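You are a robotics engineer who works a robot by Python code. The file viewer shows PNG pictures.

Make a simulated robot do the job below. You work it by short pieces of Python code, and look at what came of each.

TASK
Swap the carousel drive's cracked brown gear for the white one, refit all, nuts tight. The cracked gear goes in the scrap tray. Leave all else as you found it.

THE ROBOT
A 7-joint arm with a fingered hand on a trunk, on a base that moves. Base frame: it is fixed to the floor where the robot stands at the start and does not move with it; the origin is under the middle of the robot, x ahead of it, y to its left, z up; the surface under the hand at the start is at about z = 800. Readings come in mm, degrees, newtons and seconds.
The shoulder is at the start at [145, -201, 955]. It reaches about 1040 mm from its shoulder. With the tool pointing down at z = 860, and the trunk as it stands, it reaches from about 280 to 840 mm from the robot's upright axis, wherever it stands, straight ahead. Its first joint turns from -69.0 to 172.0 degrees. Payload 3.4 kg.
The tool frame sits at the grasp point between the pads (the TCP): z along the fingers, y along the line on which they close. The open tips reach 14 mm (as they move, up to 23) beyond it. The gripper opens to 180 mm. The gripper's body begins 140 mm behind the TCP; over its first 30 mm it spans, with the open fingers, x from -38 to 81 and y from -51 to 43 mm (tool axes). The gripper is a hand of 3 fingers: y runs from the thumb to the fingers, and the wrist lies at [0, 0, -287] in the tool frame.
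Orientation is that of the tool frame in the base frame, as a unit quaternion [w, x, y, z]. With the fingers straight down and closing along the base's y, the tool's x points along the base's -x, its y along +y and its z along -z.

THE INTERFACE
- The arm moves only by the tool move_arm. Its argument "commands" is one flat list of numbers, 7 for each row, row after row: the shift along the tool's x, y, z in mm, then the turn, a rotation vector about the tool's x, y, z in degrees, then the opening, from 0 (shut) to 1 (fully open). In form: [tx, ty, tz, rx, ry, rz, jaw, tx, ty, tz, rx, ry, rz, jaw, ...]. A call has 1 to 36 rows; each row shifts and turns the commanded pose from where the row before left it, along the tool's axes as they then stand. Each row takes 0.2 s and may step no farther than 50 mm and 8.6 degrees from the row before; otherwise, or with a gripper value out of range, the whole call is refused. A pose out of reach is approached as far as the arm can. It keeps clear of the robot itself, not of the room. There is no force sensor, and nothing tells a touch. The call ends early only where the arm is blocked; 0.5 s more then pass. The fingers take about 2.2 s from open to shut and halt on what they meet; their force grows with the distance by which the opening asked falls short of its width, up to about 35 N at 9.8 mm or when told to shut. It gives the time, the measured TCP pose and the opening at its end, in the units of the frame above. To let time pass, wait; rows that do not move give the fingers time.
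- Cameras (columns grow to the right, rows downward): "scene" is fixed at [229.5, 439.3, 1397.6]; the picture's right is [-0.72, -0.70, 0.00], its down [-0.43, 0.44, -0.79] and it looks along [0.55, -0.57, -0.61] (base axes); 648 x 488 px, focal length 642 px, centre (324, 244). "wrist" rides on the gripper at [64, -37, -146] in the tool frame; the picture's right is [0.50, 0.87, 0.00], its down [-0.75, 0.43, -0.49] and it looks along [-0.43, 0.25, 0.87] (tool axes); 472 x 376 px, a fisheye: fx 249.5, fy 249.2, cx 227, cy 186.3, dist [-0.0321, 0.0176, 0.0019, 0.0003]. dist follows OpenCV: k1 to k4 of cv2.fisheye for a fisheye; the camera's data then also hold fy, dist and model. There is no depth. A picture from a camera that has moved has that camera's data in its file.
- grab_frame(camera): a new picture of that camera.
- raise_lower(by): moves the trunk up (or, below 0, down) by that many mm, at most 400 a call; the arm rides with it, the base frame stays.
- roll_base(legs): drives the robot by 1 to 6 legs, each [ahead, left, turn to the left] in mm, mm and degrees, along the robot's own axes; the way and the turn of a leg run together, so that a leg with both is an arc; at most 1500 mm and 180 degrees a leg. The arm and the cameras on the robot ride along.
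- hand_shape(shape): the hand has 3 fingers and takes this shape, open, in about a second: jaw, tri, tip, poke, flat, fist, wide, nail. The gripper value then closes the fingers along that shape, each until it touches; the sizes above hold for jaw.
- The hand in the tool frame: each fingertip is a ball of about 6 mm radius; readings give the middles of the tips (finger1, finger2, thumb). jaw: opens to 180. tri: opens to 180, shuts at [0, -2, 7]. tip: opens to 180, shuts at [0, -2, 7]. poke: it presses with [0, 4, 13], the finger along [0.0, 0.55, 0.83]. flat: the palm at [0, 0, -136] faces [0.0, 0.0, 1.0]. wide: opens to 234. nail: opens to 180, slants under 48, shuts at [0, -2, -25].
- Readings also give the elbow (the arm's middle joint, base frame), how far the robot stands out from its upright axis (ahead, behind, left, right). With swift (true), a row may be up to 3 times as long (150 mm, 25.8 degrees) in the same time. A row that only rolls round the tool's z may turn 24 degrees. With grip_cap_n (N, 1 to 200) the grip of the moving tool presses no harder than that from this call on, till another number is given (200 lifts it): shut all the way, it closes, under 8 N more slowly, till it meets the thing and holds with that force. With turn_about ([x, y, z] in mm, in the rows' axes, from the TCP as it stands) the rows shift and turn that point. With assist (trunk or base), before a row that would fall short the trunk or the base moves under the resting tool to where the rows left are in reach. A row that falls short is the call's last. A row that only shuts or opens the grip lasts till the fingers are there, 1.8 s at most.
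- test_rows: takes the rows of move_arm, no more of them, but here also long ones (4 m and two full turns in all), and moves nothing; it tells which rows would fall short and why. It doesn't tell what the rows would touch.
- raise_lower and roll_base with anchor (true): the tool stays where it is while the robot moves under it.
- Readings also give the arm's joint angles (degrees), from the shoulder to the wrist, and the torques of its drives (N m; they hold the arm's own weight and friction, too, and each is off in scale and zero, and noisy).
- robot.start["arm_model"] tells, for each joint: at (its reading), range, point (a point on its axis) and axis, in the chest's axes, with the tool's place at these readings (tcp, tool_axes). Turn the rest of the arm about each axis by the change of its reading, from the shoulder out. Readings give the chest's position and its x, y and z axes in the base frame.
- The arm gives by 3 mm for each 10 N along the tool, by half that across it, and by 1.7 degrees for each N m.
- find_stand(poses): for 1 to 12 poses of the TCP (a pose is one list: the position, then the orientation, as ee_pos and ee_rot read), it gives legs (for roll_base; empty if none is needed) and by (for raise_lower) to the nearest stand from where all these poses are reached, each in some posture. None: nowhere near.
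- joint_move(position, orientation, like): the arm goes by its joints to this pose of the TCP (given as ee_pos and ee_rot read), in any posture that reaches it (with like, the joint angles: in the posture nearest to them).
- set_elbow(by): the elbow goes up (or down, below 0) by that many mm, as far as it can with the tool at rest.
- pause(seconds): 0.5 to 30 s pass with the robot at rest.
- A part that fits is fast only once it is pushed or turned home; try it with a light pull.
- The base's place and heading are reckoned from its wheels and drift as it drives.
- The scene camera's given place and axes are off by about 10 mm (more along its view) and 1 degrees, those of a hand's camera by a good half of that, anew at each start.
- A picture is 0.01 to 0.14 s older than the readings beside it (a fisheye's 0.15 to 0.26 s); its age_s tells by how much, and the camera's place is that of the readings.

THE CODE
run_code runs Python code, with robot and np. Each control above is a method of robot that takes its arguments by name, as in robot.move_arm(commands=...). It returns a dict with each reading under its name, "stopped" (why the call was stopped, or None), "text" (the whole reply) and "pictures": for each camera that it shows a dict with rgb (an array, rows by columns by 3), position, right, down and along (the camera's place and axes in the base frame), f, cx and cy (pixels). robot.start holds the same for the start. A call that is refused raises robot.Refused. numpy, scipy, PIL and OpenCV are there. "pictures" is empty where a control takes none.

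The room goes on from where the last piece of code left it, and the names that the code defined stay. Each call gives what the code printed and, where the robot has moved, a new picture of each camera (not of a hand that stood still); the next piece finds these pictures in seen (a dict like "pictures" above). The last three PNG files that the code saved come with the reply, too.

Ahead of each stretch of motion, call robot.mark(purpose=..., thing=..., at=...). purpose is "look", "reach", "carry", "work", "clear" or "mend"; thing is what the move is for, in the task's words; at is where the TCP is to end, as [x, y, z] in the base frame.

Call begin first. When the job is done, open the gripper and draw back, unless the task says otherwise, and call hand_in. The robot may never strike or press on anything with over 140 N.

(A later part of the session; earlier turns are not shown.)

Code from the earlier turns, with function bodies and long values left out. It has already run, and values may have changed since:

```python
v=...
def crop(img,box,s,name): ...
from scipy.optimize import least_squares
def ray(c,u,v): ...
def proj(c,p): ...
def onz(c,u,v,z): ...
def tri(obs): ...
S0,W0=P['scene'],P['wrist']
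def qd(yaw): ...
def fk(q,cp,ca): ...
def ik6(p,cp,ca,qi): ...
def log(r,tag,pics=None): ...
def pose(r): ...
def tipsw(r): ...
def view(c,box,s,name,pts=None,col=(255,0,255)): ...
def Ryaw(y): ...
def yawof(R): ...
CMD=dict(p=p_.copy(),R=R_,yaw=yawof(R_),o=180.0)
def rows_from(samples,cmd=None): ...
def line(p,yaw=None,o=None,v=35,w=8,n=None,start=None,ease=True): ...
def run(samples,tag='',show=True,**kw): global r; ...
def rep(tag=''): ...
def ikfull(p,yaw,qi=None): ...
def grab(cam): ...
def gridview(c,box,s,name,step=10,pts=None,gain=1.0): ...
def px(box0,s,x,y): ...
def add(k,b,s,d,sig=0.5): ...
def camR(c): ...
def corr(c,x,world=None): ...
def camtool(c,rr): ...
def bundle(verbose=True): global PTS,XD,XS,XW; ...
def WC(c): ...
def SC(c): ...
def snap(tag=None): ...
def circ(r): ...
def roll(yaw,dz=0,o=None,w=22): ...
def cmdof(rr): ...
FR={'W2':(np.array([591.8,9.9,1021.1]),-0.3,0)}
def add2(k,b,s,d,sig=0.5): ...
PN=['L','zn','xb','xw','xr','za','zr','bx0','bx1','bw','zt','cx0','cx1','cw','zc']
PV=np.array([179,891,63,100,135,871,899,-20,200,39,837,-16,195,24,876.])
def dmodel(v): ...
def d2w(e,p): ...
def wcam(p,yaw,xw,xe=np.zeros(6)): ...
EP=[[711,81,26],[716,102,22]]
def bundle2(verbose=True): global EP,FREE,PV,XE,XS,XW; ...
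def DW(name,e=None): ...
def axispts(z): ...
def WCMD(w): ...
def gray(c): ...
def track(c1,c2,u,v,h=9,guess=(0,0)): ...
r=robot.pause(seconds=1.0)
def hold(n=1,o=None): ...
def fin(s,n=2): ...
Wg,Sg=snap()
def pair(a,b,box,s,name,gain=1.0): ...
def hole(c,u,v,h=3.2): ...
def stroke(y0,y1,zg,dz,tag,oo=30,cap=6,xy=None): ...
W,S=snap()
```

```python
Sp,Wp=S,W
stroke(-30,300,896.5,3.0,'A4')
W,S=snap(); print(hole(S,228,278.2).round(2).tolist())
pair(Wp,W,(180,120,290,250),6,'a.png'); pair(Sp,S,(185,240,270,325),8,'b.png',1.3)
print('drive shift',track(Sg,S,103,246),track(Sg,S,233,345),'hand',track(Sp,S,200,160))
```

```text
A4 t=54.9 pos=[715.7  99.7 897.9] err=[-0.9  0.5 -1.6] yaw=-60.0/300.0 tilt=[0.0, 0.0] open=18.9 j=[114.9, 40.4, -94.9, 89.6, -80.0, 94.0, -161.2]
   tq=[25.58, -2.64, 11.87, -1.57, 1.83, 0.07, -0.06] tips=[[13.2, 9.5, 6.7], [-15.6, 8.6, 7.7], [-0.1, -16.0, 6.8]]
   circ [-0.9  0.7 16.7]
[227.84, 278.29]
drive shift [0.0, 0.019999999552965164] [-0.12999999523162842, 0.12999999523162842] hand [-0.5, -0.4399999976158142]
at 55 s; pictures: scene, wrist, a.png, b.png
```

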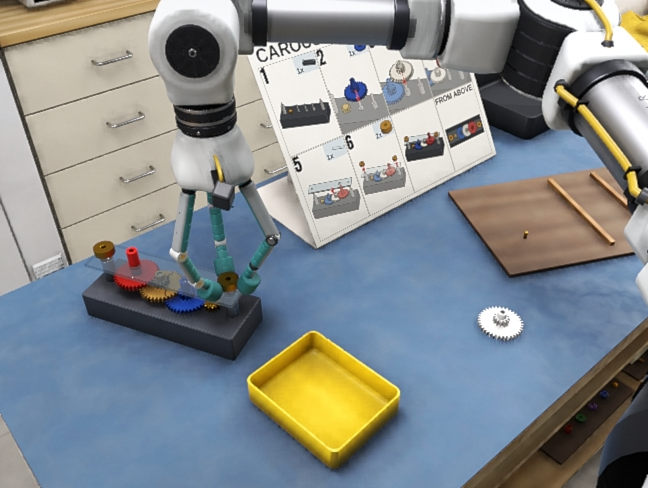

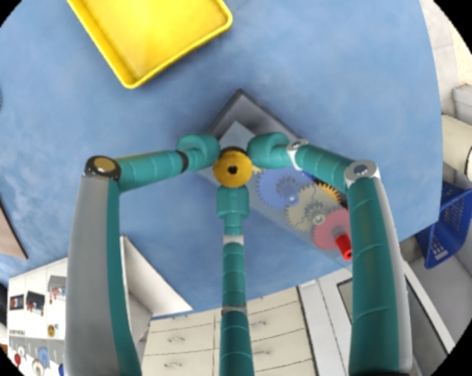

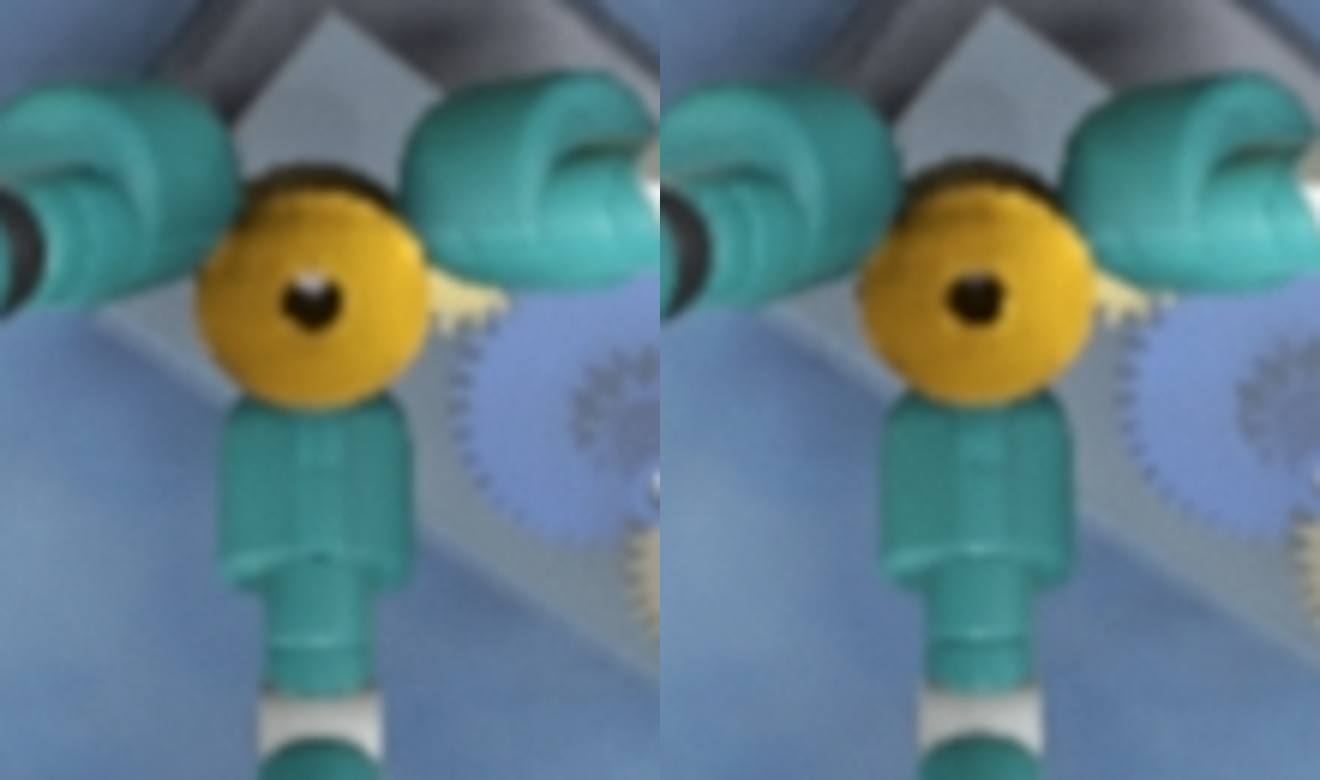

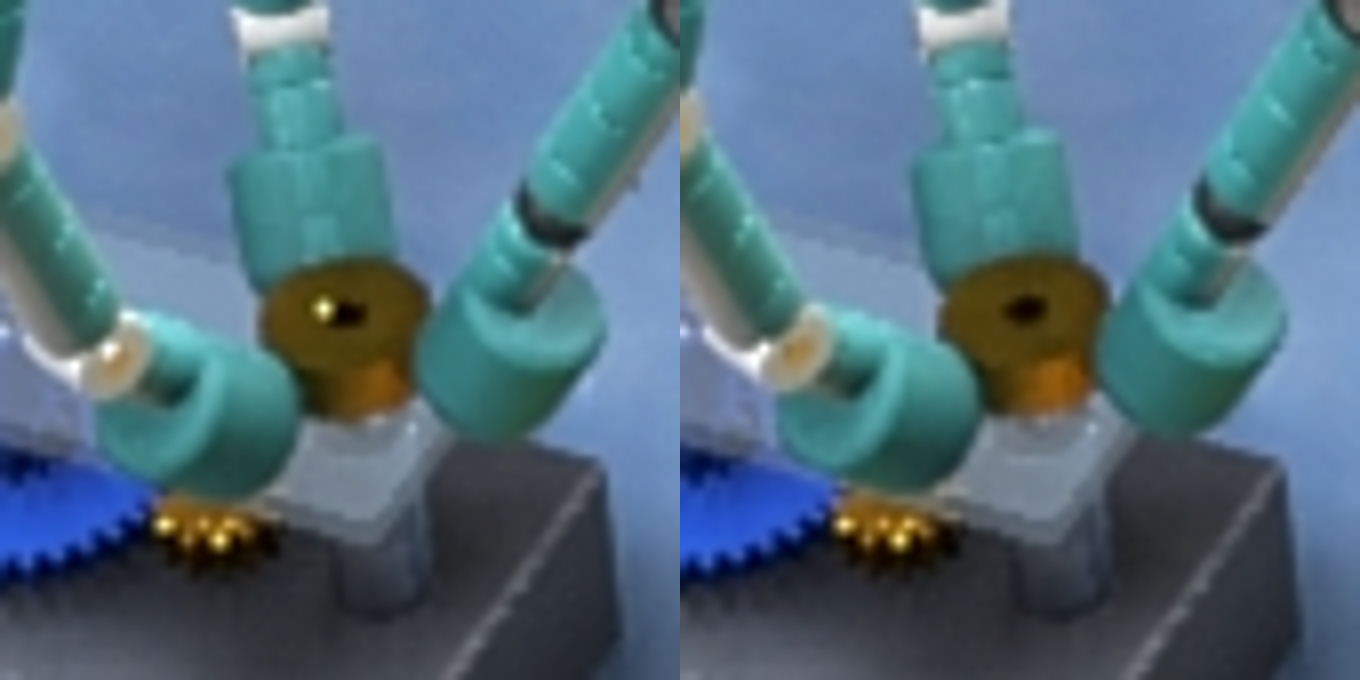

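```python
hv=[278.29]; zg=897.3
for i in range(2):
    Sp,Wp=S,W
    stroke(-30,300,zg,3.0,'A%d'%(5+i))
    W,S=snap(); h=hole(S,228,hv[-1]-0.7); d=(hv[-1]-h[1])*1.56; hv.append(h[1]); print('   hole',h.round(2).tolist(),'rise',round(d,2),'drive',track(Sg,S,233,345))
    c=circ(r)[0]; zg+=0.9
    if d>1.45 or d<0.4 or np.hypot(*c[:2])>2.5 or not 15<c[2]<18: break
pair(Wp,W,(180,120,290,250),6,'a.png'); pair(Sp,S,(185,240,270,325),8,'b.png',1.3)
```

```text
A5 t=63.4 pos=[716.4 100.3 900.8] err=[-0.2  1.1  0.5] yaw=-60.0/300.0 tilt=[-0.04, 0.16] open=20.2 j=[114.1, 40.4, -93.7, 89.5, -80.5, 94.6, -161.2]
   tq=[23.35, -2.31, 10.23, -1.39, 1.21, -0.11, -0.05] tips=[[14.0, 9.3, 8.5], [-13.7, 8.0, 7.6], [0.0, -17.2, 6.7]]
   circ [ 0.6 -0.6 16.7]
   hole [227.06, 276.63] rise 2.58 drive [-0.17000000178813934, 0.11999999731779099]
at 63 s; pictures: scene, wrist, a.png, b.png
```

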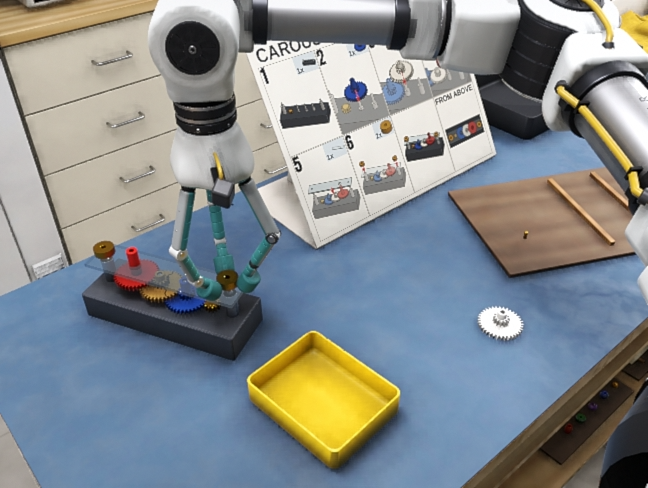

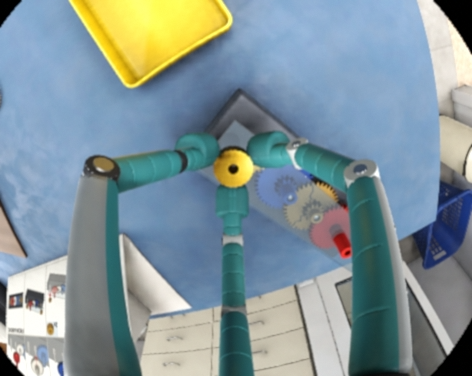

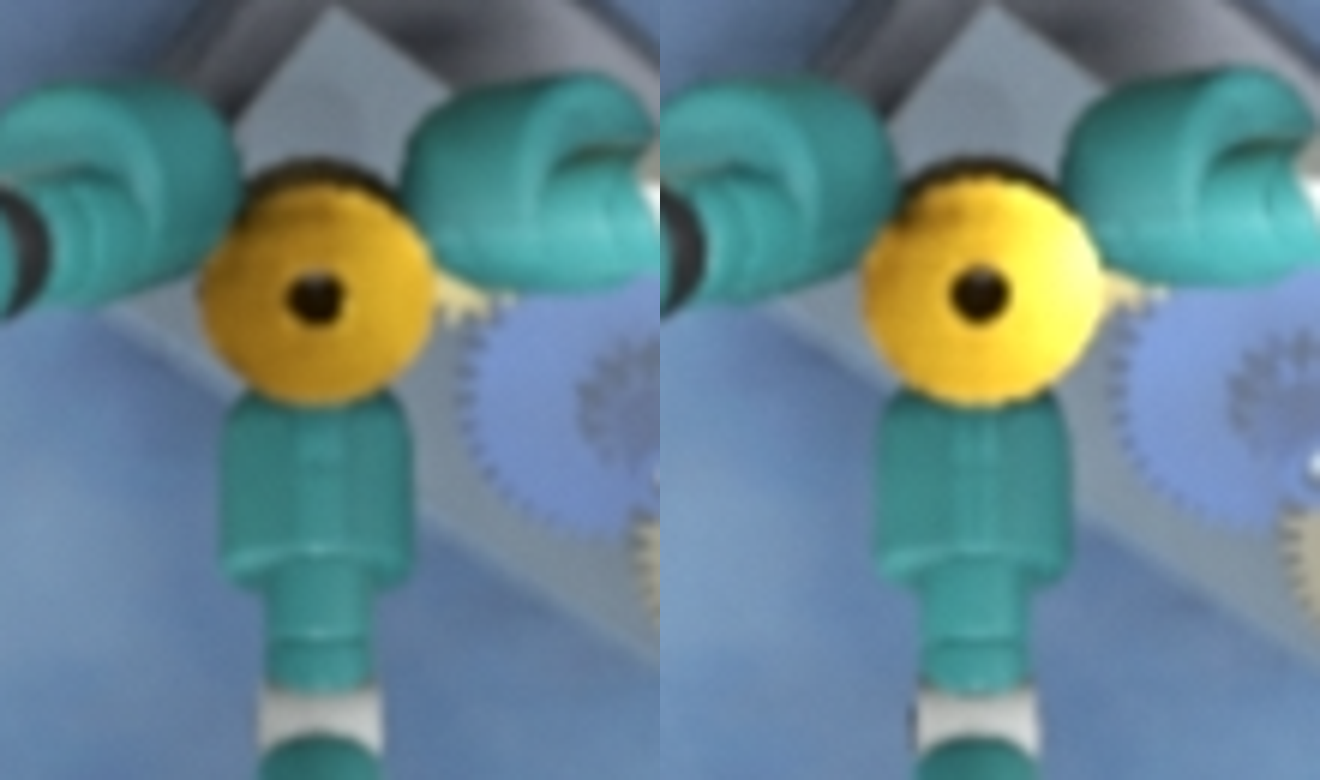

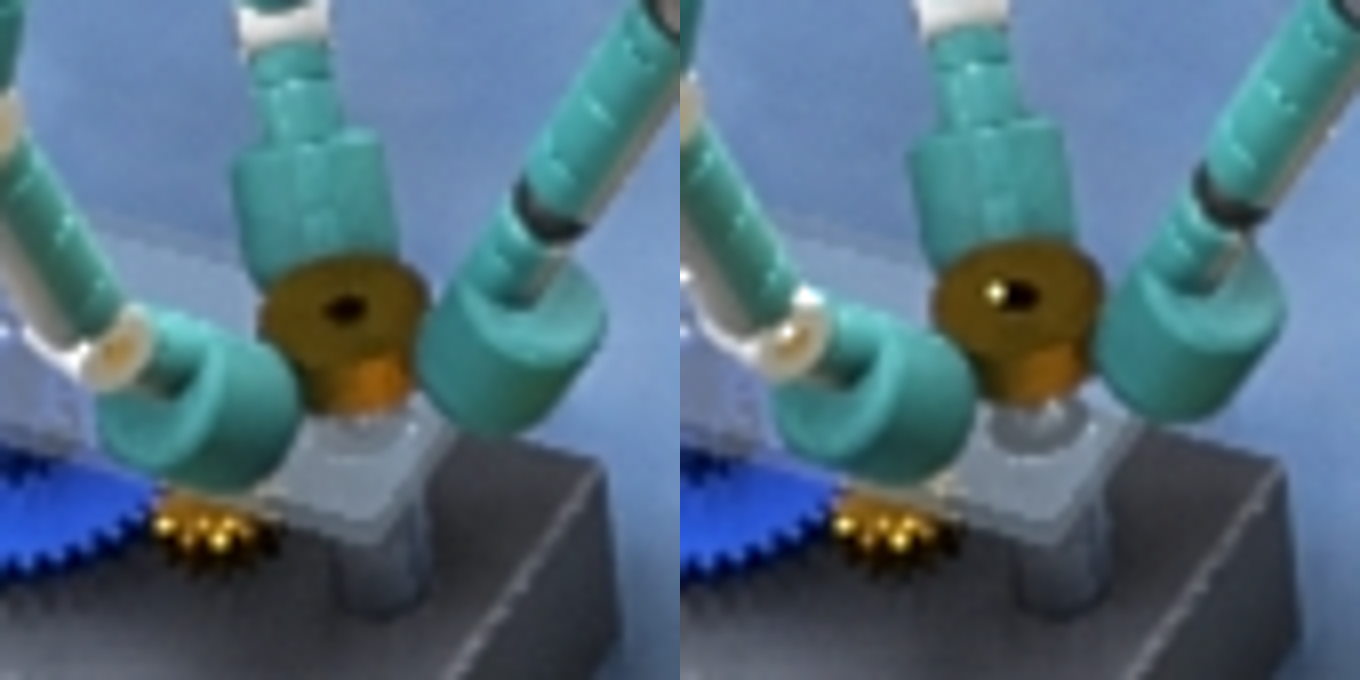

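```python
def fitz(obs,xy):
    s=least_squares(lambda z:np.concatenate([proj(c,d2w(e,[xy[0],xy[1],z[0]]))-uv for c,e,uv in obs]),[800]); return round(s.x[0],1),s.fun.round(1)
d=dict(zip(PN,PV)); sc=SC(S0)
wc=lambda k: wcam(*FR[k][:2],XW,XE[k])
print(fitz([(sc,EP[0],px((80,220),5,855,665)),(sc,EP[1],px((70,220),5,822,701))],(d['bx0'],d['bw'])))
print(fitz([(sc,EP[0],px((80,220),5,93,487)),(sc,EP[1],px((70,220),5,95,473))],(d['bx1'],d['bw'])))
print(fitz([(sc,EP[0],px((80,220),5,969,462)),(sc,EP[1],px((70,220),5,963,494))],(d['bx0'],-d['bw'])))
print(fitz([(wc('W2'),EP[0],px((180,160),8,597,162)),(wc('W3'),EP[0],px((150,80),6,605,77))],(d['bx0'],d['bw'])))
print(fitz([(wc('W2'),EP[0],px((180,160),8,218,148))],(d['bx0'],-d['bw'])))
print('white',onz(sc,*px((440,150),5,302,862),807),onz(sc,*px((440,150),5,314,808),822))
print('tray',[onz(sc,*uv,831) for uv in [(314,332),(400,392),(334,452),(248,379)]])
print('B',DW('nutB'),DW('red'),DW('brown'))
```

```text
(np.float64(800.1), array([ 0.3,  0.1, -0.2, -0.1]))
(np.float64(799.3), array([-0.1, -0.2, -0.3,  0.3]))
(np.float64(798.9), array([ 0.2, -0.4, -0.1,  0.4]))
(np.float64(798.0), array([-0.4, -0.3,  0.5,  0.5]))
(np.float64(801.6), array([0.3, 0. ]))
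white [ 479.  -144.8  807. ] [ 480.8 -149.   822. ]
tray [array([623.9,  49. , 831. ]), array([490.6,  49.6, 831. ]), array([491.6, 155.4, 831. ]), array([626.6, 152.6, 831. ])]
B [885.1 166.9 891. ] [843.7 150.4 898.4] [809.8 136.9 870.9]
at 63 s; pictures: none, as the robot has not moved
```

```python
from scipy.interpolate import PchipInterpolator
def arc(pts,yaw=None,o=None,v=32,w=20,start=None,rad=25,slow0=True,slow1=True,yr=(0.0,1.0),orr=(0.0,1.0)):
    """polyline with rounded corners, eased in and out"""
    s=start or (CMD['p'],CMD['yaw'],CMD['o']); Q=[np.array(s[0],float)]+[np.array(p,float) for p in pts]
    yaw=s[1] if yaw is None else yaw; o=s[2] if o is None else o
    D=[Q[0]]
    for i in range(1,len(Q)-1):
        a,b,c=Q[i-1],Q[i],Q[i+1]; la,lc=np.linalg.norm(b-a),np.linalg.norm(c-b)
        ra=min(rad,la*0.45); rc=min(rad,lc*0.45); p0=b+(a-b)*ra/la; p2=b+(c-b)*rc/lc
        for t in np.linspace(0,1,12): D.append((1-t)**2*p0+2*t*(1-t)*b+t*t*p2)
    D.append(Q[-1]); D=np.array(D); L=np.r_[0,np.cumsum(np.linalg.norm(np.diff(D,axis=0),axis=1))]
    n=int(np.ceil(max(L[-1]*1.55/v,abs(yaw-s[1])/w/(yr[1]-yr[0]),2))); out=[]
    for i in range(1,n+1):
        t=i/n; e=t*t*(3-2*t); p=np.array([np.interp(e*L[-1],L,D[:,k]) for k in range(3)])
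        ty=np.clip((t-yr[0])/(yr[1]-yr[0]),0,1); to=np.clip((t-orr[0])/(orr[1]-orr[0]),0,1)
        out.append((p,s[1]+(yaw-s[1])*ty,s[2]+(o-s[2])*to))
    return out
PA=np.array([700,-20,819.3])
robot.mark(purpose="carry",thing="near nut",at=PA.tolist())
p0=CMD['p'].copy()
s=line(p0+[0,0,14],n=3,ease=False)
s+=arc([p0+[0,0,26],[PA[0],PA[1]+10,915],PA+[0,0,30],PA+[0,0,5]],140,start=s[-1],v=30)
run(fin(s,1),'parkA'); print(circ(r))
W,S=snap()
gridview(WCMD(W),(160,110,310,260),6,'a.png')
u,v=proj(SC(S),PA).astype(int); gridview(SC(S),(u-50,v-55,u+50,v+45),9,'b.png',pts=np.array([[PA[0],PA[1],800]]),gain=1.3)
```

```text
Traceback (most recent call last):
  File "code32", line 24, in <module>
    run(fin(s,1),'parkA'); print(circ(r))
    ~~~^^^^^^^^^^^^^^^^^^
  File "code9", line 30, in run
    r=robot.move_arm(commands=[float(x) for row in rows for x in row],**kw)
Refused: row 4 steps farther than a row can; nothing moved
at 63 s; pictures: scene, wrist
```

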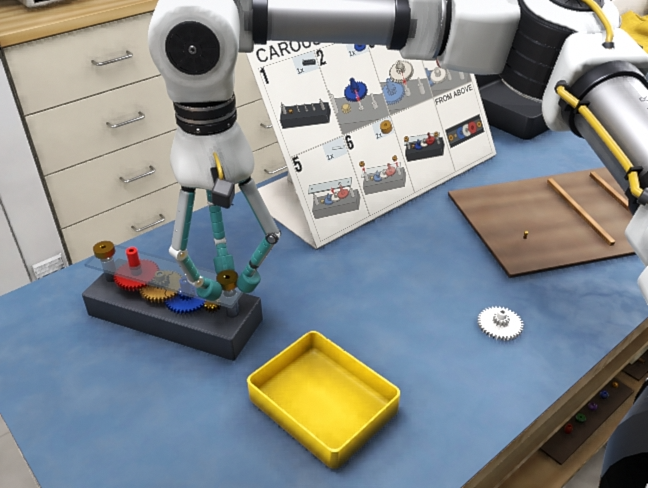

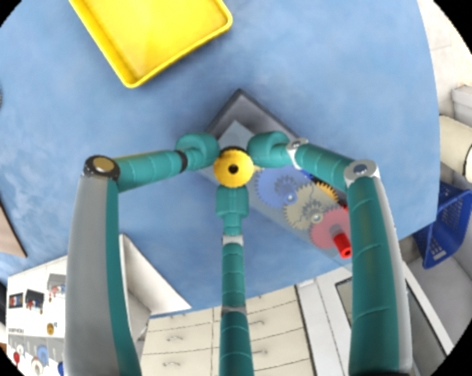

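```python
robot.mark(purpose="carry",thing="near nut",at=PA.tolist())
p0=CMD['p'].copy()
s=line(p0+[0,0,14],n=3,ease=False)
s+=arc([p0+[0,0,26],[PA[0],PA[1]+10,915],PA+[0,0,30],PA+[0,0,5]],150,start=s[-1],v=30,w=8.4)
run(fin(s,1),'parkA'); print(circ(r))
W,S=snap()
gridview(WCMD(W),(160,110,310,260),6,'a.png')
u,v=proj(SC(S),PA).astype(int); gridview(SC(S),(u-50,v-55,u+50,v+45),9,'b.png',pts=np.array([[PA[0],PA[1],800]]),gain=1.3)
```

```text
parkA t=68.0 pos=[697.7 -18.8 825.6] err=[-2.3  1.2  1.3] yaw=150.0/150.0 tilt=[-0.3, 0.2] open=20.5 j=[115.9, 55.4, -105.4, 95.2, -82.4, 86.1, -21.9]
   tq=[20.97, -2.59, 10.58, -1.52, 0.97, -0.02, 0.02] tips=[[14.3, 8.0, 6.7], [-13.7, 8.0, 7.6], [0.0, -17.2, 6.7]]
(array([ 0.3, -0.7, 16.5]), array([0.6, 0.5, 0. ]))
at 68 s; pictures: scene, wrist, a.png, b.png
```

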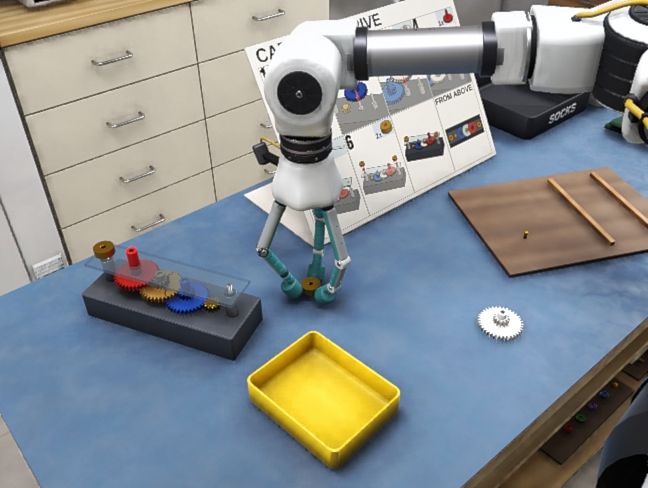

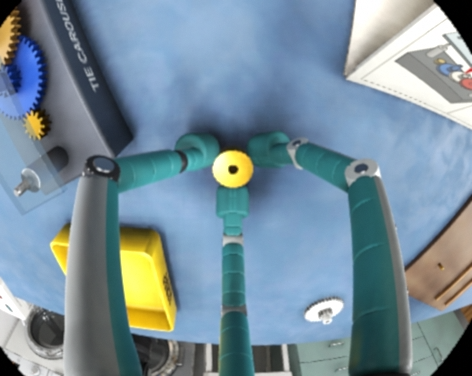

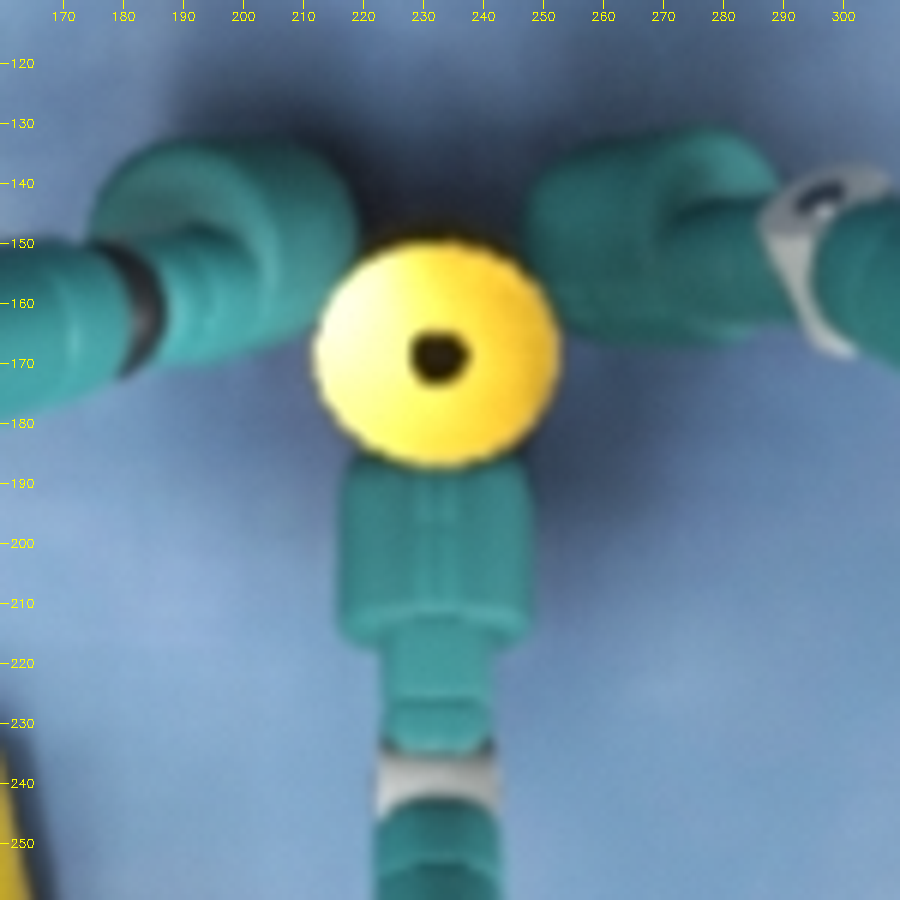

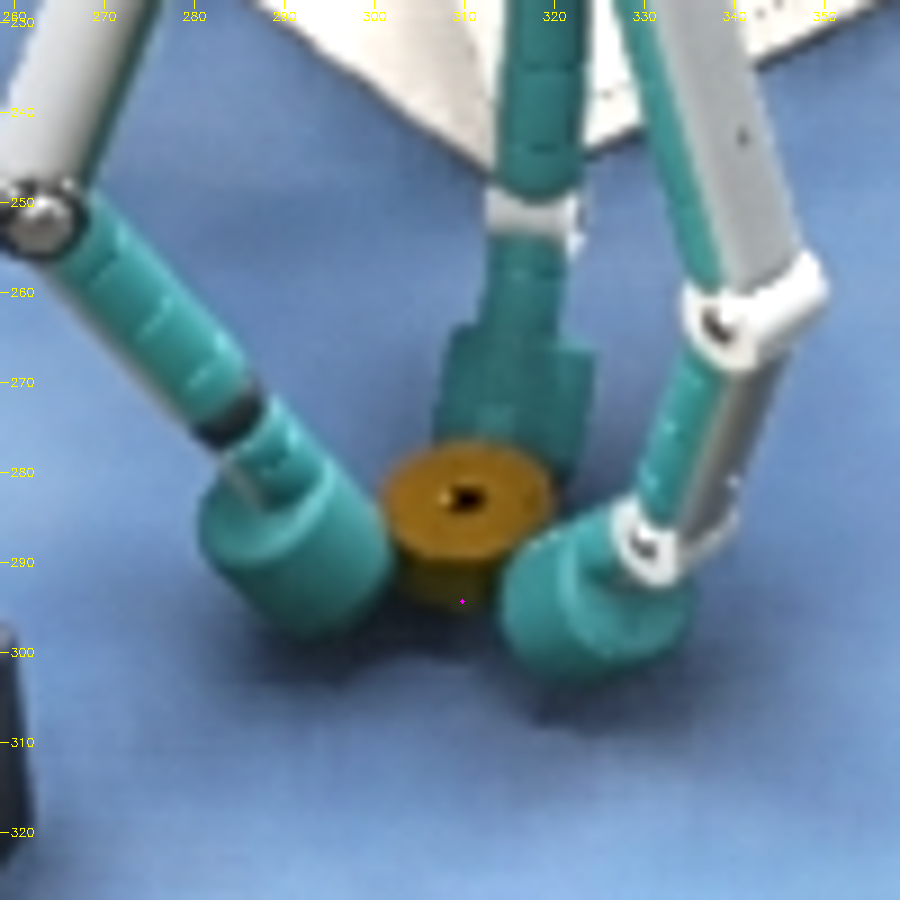

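```python
gridview(W,(0,120,90,230),10,'a.png')
gridview(S,(200,265,265,325),15,'b.png',gain=1.3,pts=np.array([DW([0,0,z]) for z in (876,881,886,891)]))
gridview(S,(80,230,150,290),15,'c.png',gain=1.3,pts=np.array([DW([PV[0],0,z]) for z in (876,881,886,891)]))
```

```text
at 68 s; pictures: a.png, b.png, c.png
```

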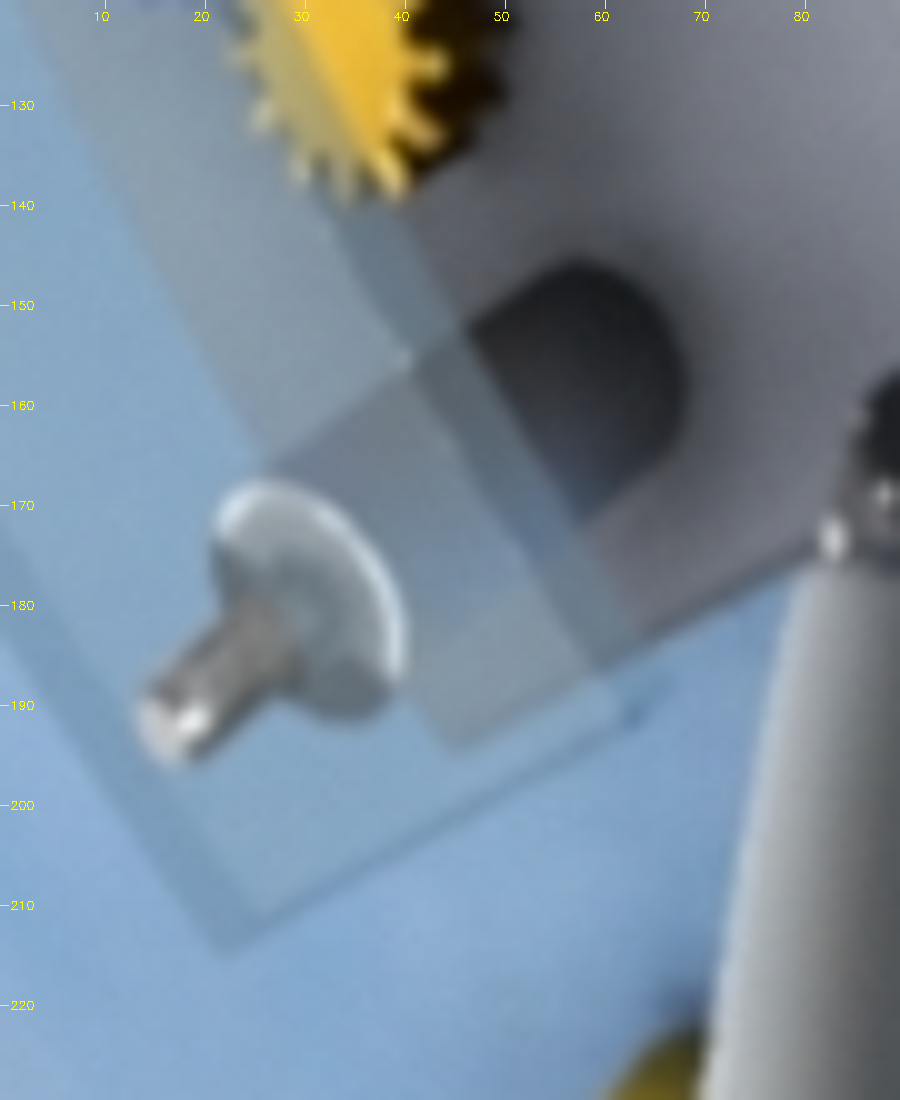

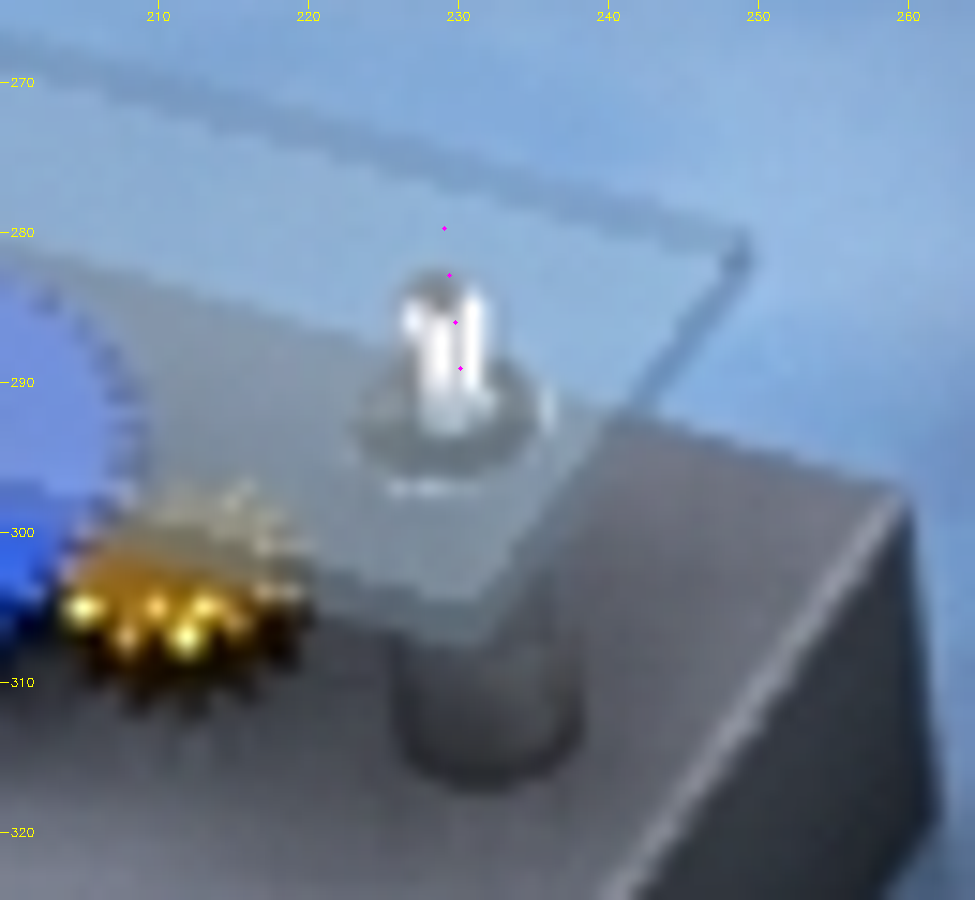

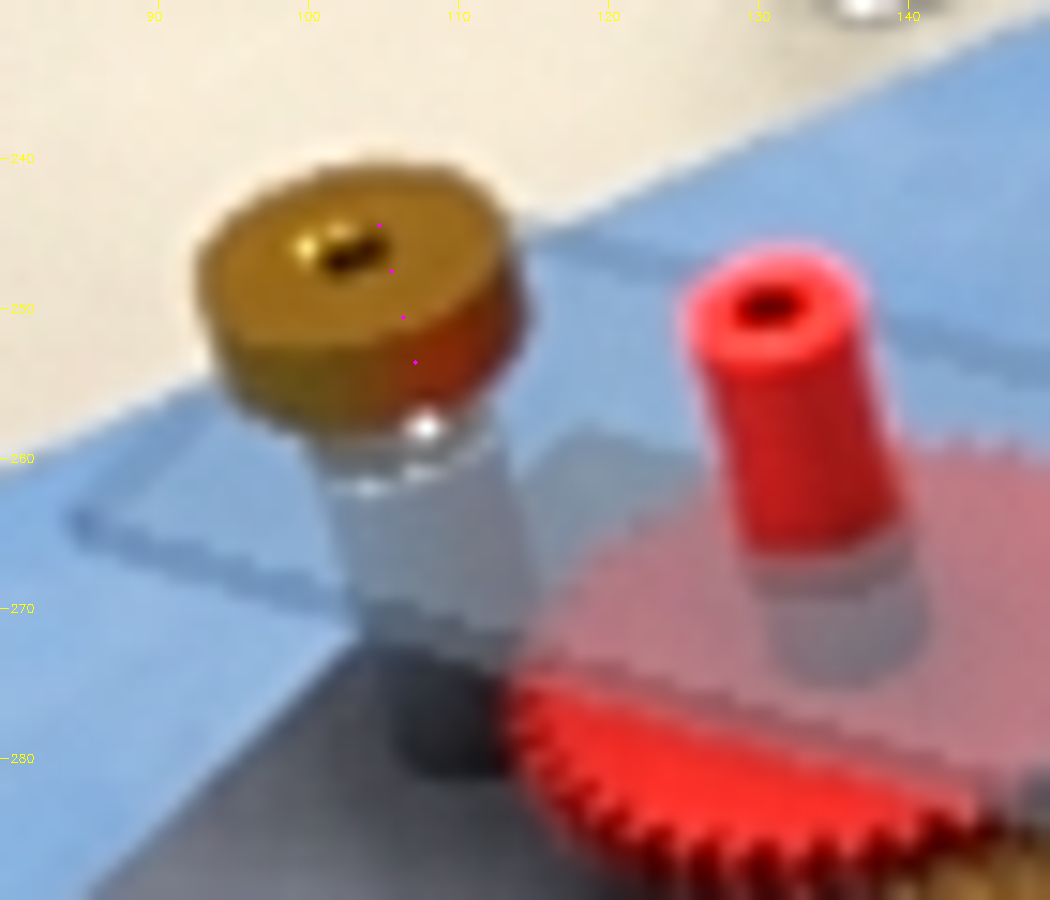

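```python
robot.mark(purpose="carry",thing="near nut",at=[700,-20,818.6])
run(fin(line([700,-20,818.6],n=2),1),'setA'); W,S=snap(); print(hole(S,310,285.5).round(2).tolist(), circ(r))
gridview(WCMD(W),(160,110,310,260),6,'a.png')
gridview(SC(S),(260,230,360,330),9,'b.png',pts=np.array([[PA[0],PA[1],800],[PA[0],PA[1],815]]),gain=1.3)
```

```text
setA t=68.8 pos=[698.1 -17.8 820. ] err=[-1.9  2.2  1.4] yaw=150.0/150.0 tilt=[-0.3, 0.2] open=19.9 j=[115.4, 55.4, -105.5, 95.2, -82.7, 85.6, -21.9]
   tq=[20.97, -2.83, 10.09, -1.14, 0.84, -0.06, 0.0] tips=[[14.9, 9.1, 6.9], [-13.7, 8.0, 7.6], [0.0, -17.2, 6.7]]
[310.56, 285.73] (array([ 0.9, -0.4, 16.9]), array([ 1. , -0.2,  0. ]))
at 69 s; pictures: scene, wrist, a.png, b.png
```

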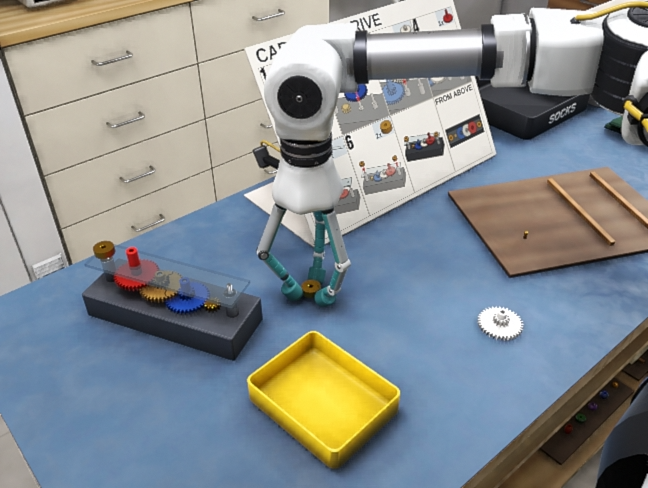

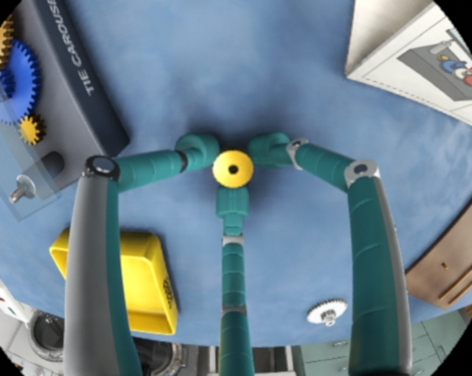

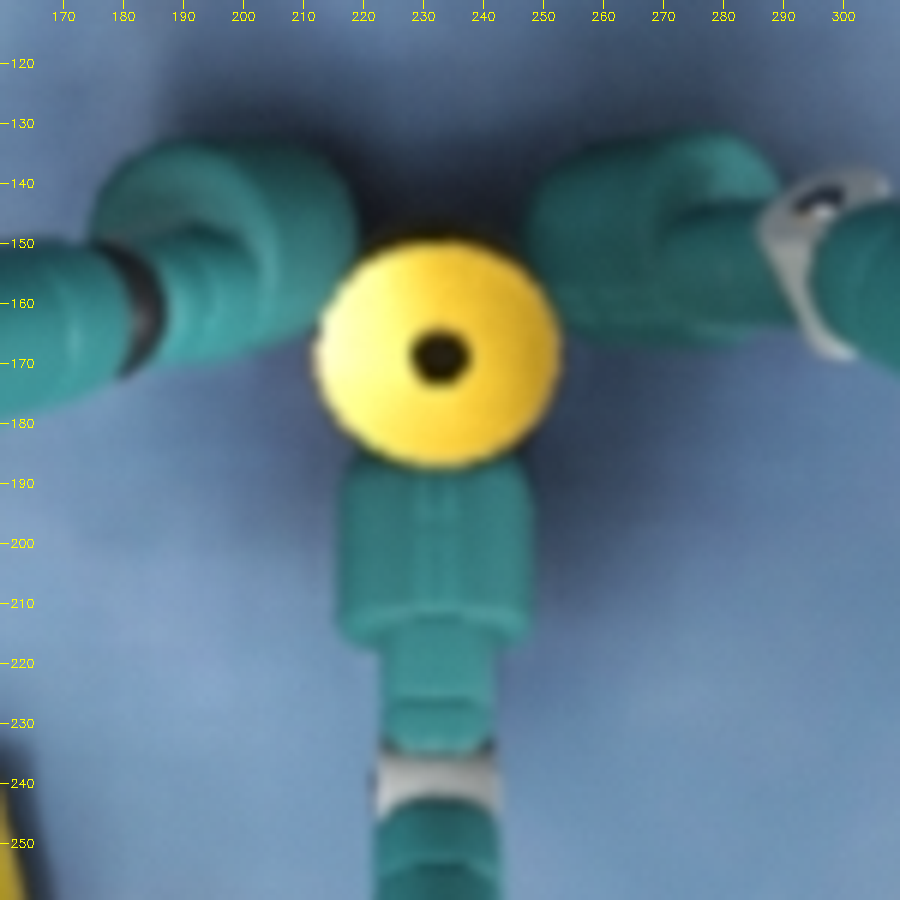

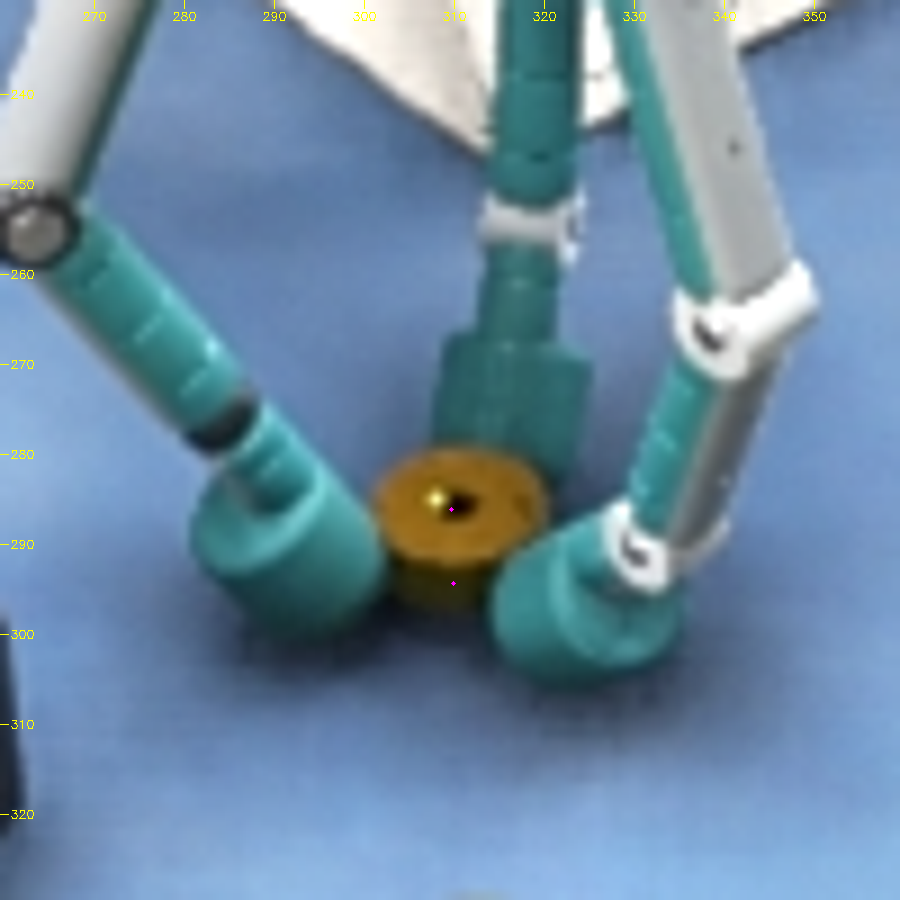

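```python
robot.mark(purpose="clear",thing="near nut",at=[700,-20,850])
p=np.array([700,-20,817.8])
run([(p,150,0),(p,150,32)],'relA',show=False)
W,S=snap(); print('nut after release',hole(S,310,286).round(2).tolist()); WrelA=W
gridview(WCMD(W),(160,110,310,260),6,'c.png')
B=DW('nutB')
robot.mark(purpose="reach",thing="far nut",at=[B[0],B[1],912])
s=arc([[700,-20,935],[B[0],B[1],945],[B[0],B[1],912]],-38,33,v=32,w=8.4,rad=45,yr=(0.05,0.93))
run(fin(s,2),'aboveB')
W,S=snap()
gridview(WCMD(W),(140,50,330,240),5,'a.png',pts=np.array([DW('nutB'),DW('red'),DW('brown')]))
gridview(SC(S),(60,190,180,310),8,'b.png',pts=np.array([DW('nutB'),DW('red')]),gain=1.3)
```

```text
nut after release [310.41, 288.53]
aboveB t=76.0 pos=[884.9 168.1 912.7] err=[-0.2  1.2  0.7] yaw=-38.1/-38.0 tilt=[-0.18, 0.18] open=31.9 j=[116.0, 11.9, -108.4, 38.7, -69.1, 92.0, 152.5]
   tq=[30.88, 0.5, 6.81, -2.75, 0.97, -0.03, 0.03] tips=[[20.2, 10.7, 7.8], [-20.3, 10.9, 8.4], [-0.5, -22.9, 7.3]]
at 76 s; pictures: scene, wrist, c.png, a.png, b.png
```

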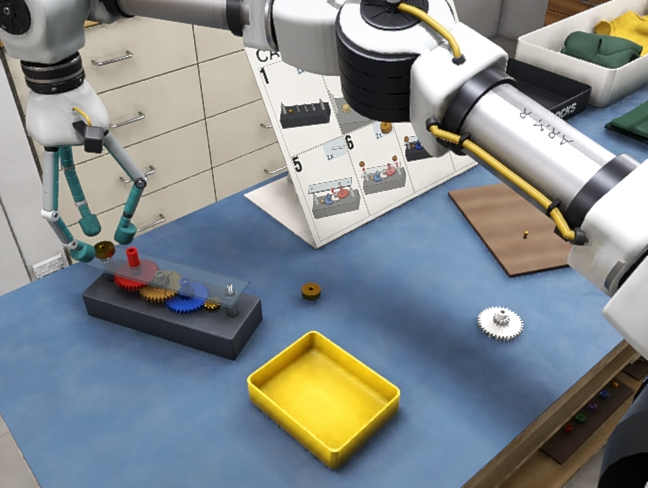

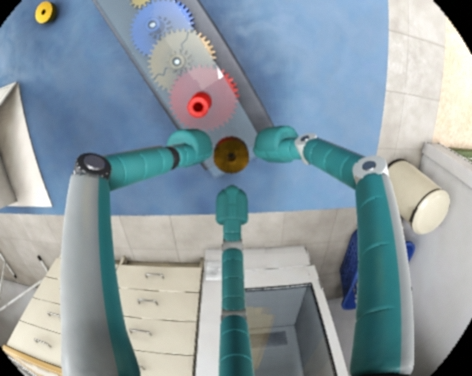

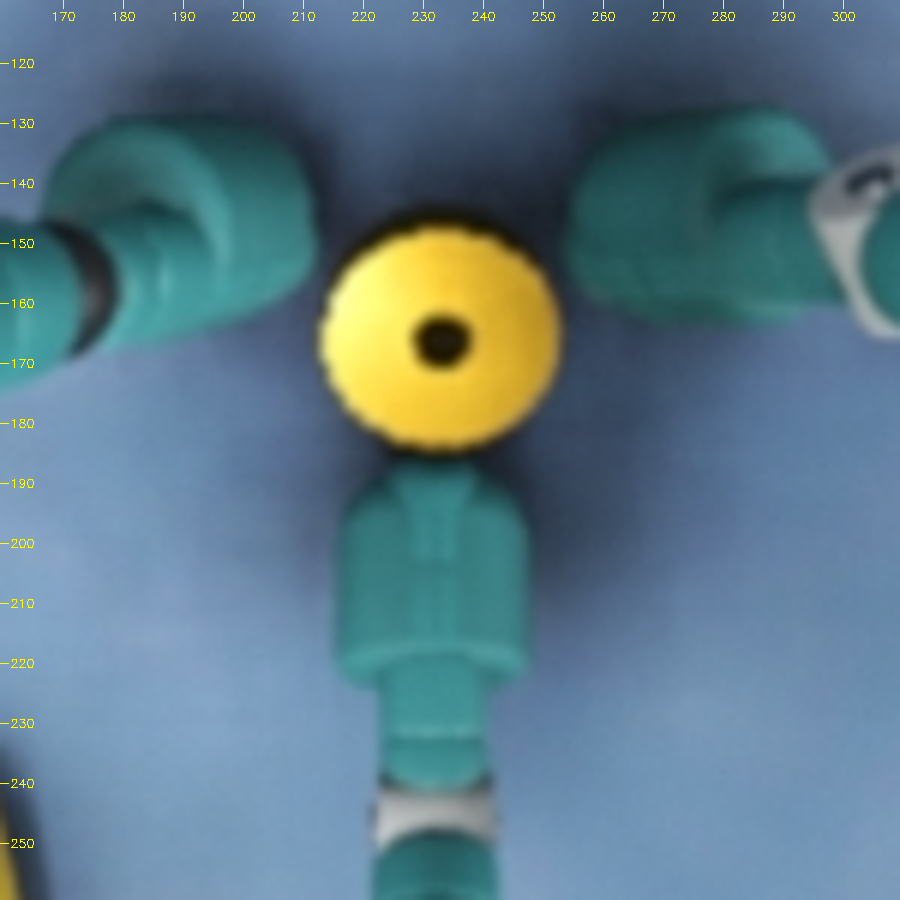

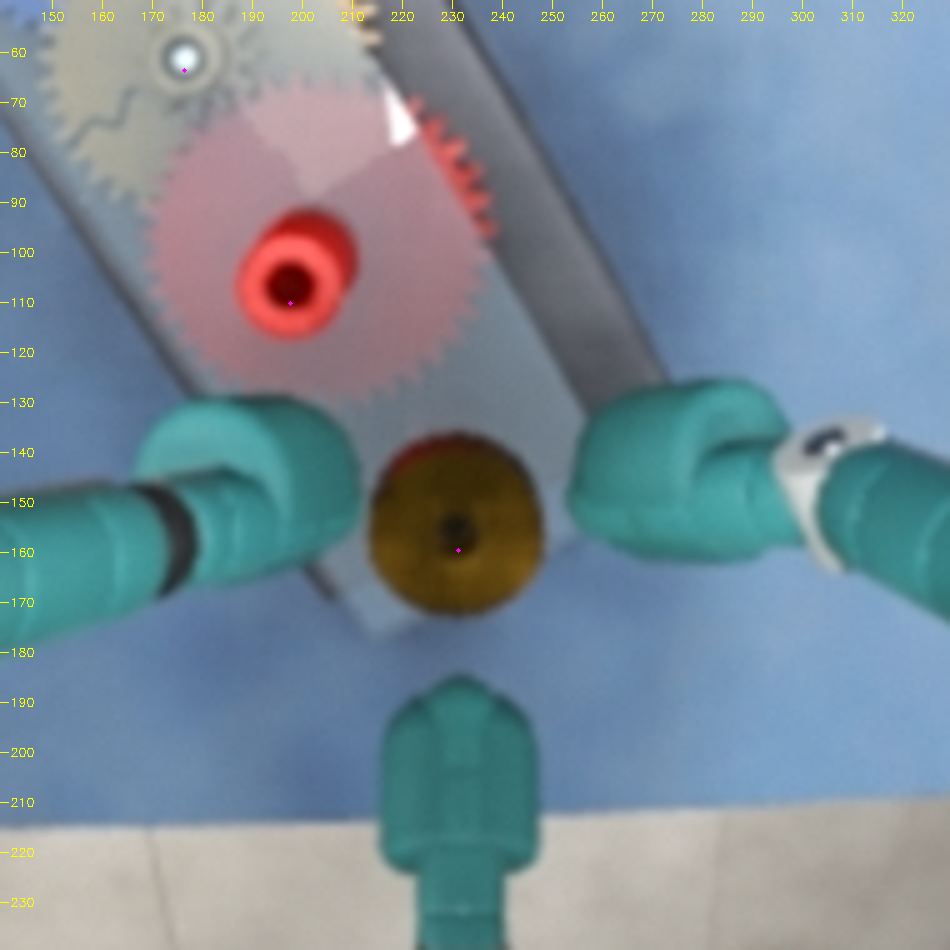

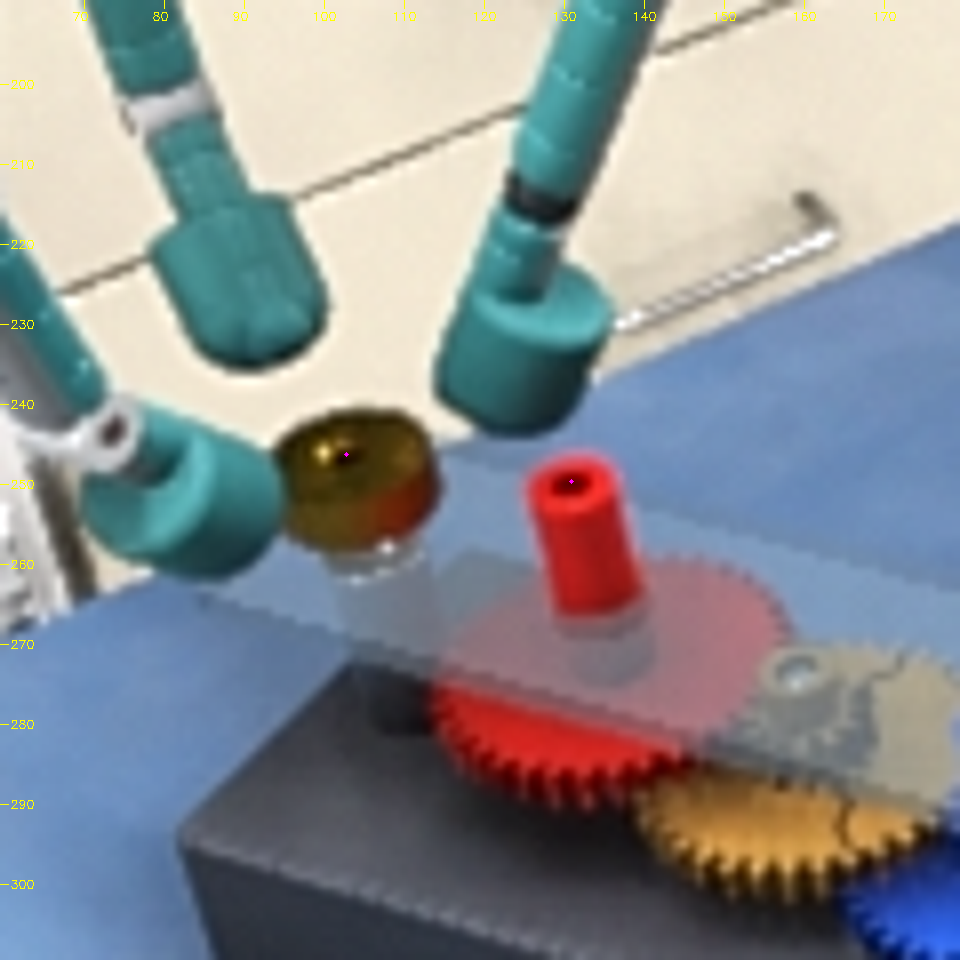

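```python
WB0,SB0=W,S
gridview(SC(S),(285,265,335,315),18,'a.png',pts=np.array([[PA[0],PA[1],z] for z in (795,800,805,810,815)]),gain=1.5)
gridview(WCMD(W),(20,0,70,40),18,'b.png',pts=np.array([[PA[0],PA[1],z] for z in (795,800,805,810,815)]))
print(hole(S,310,288.5).round(2).tolist())
```

```text
[310.49, 288.52]
at 76 s; pictures: a.png, b.png
```

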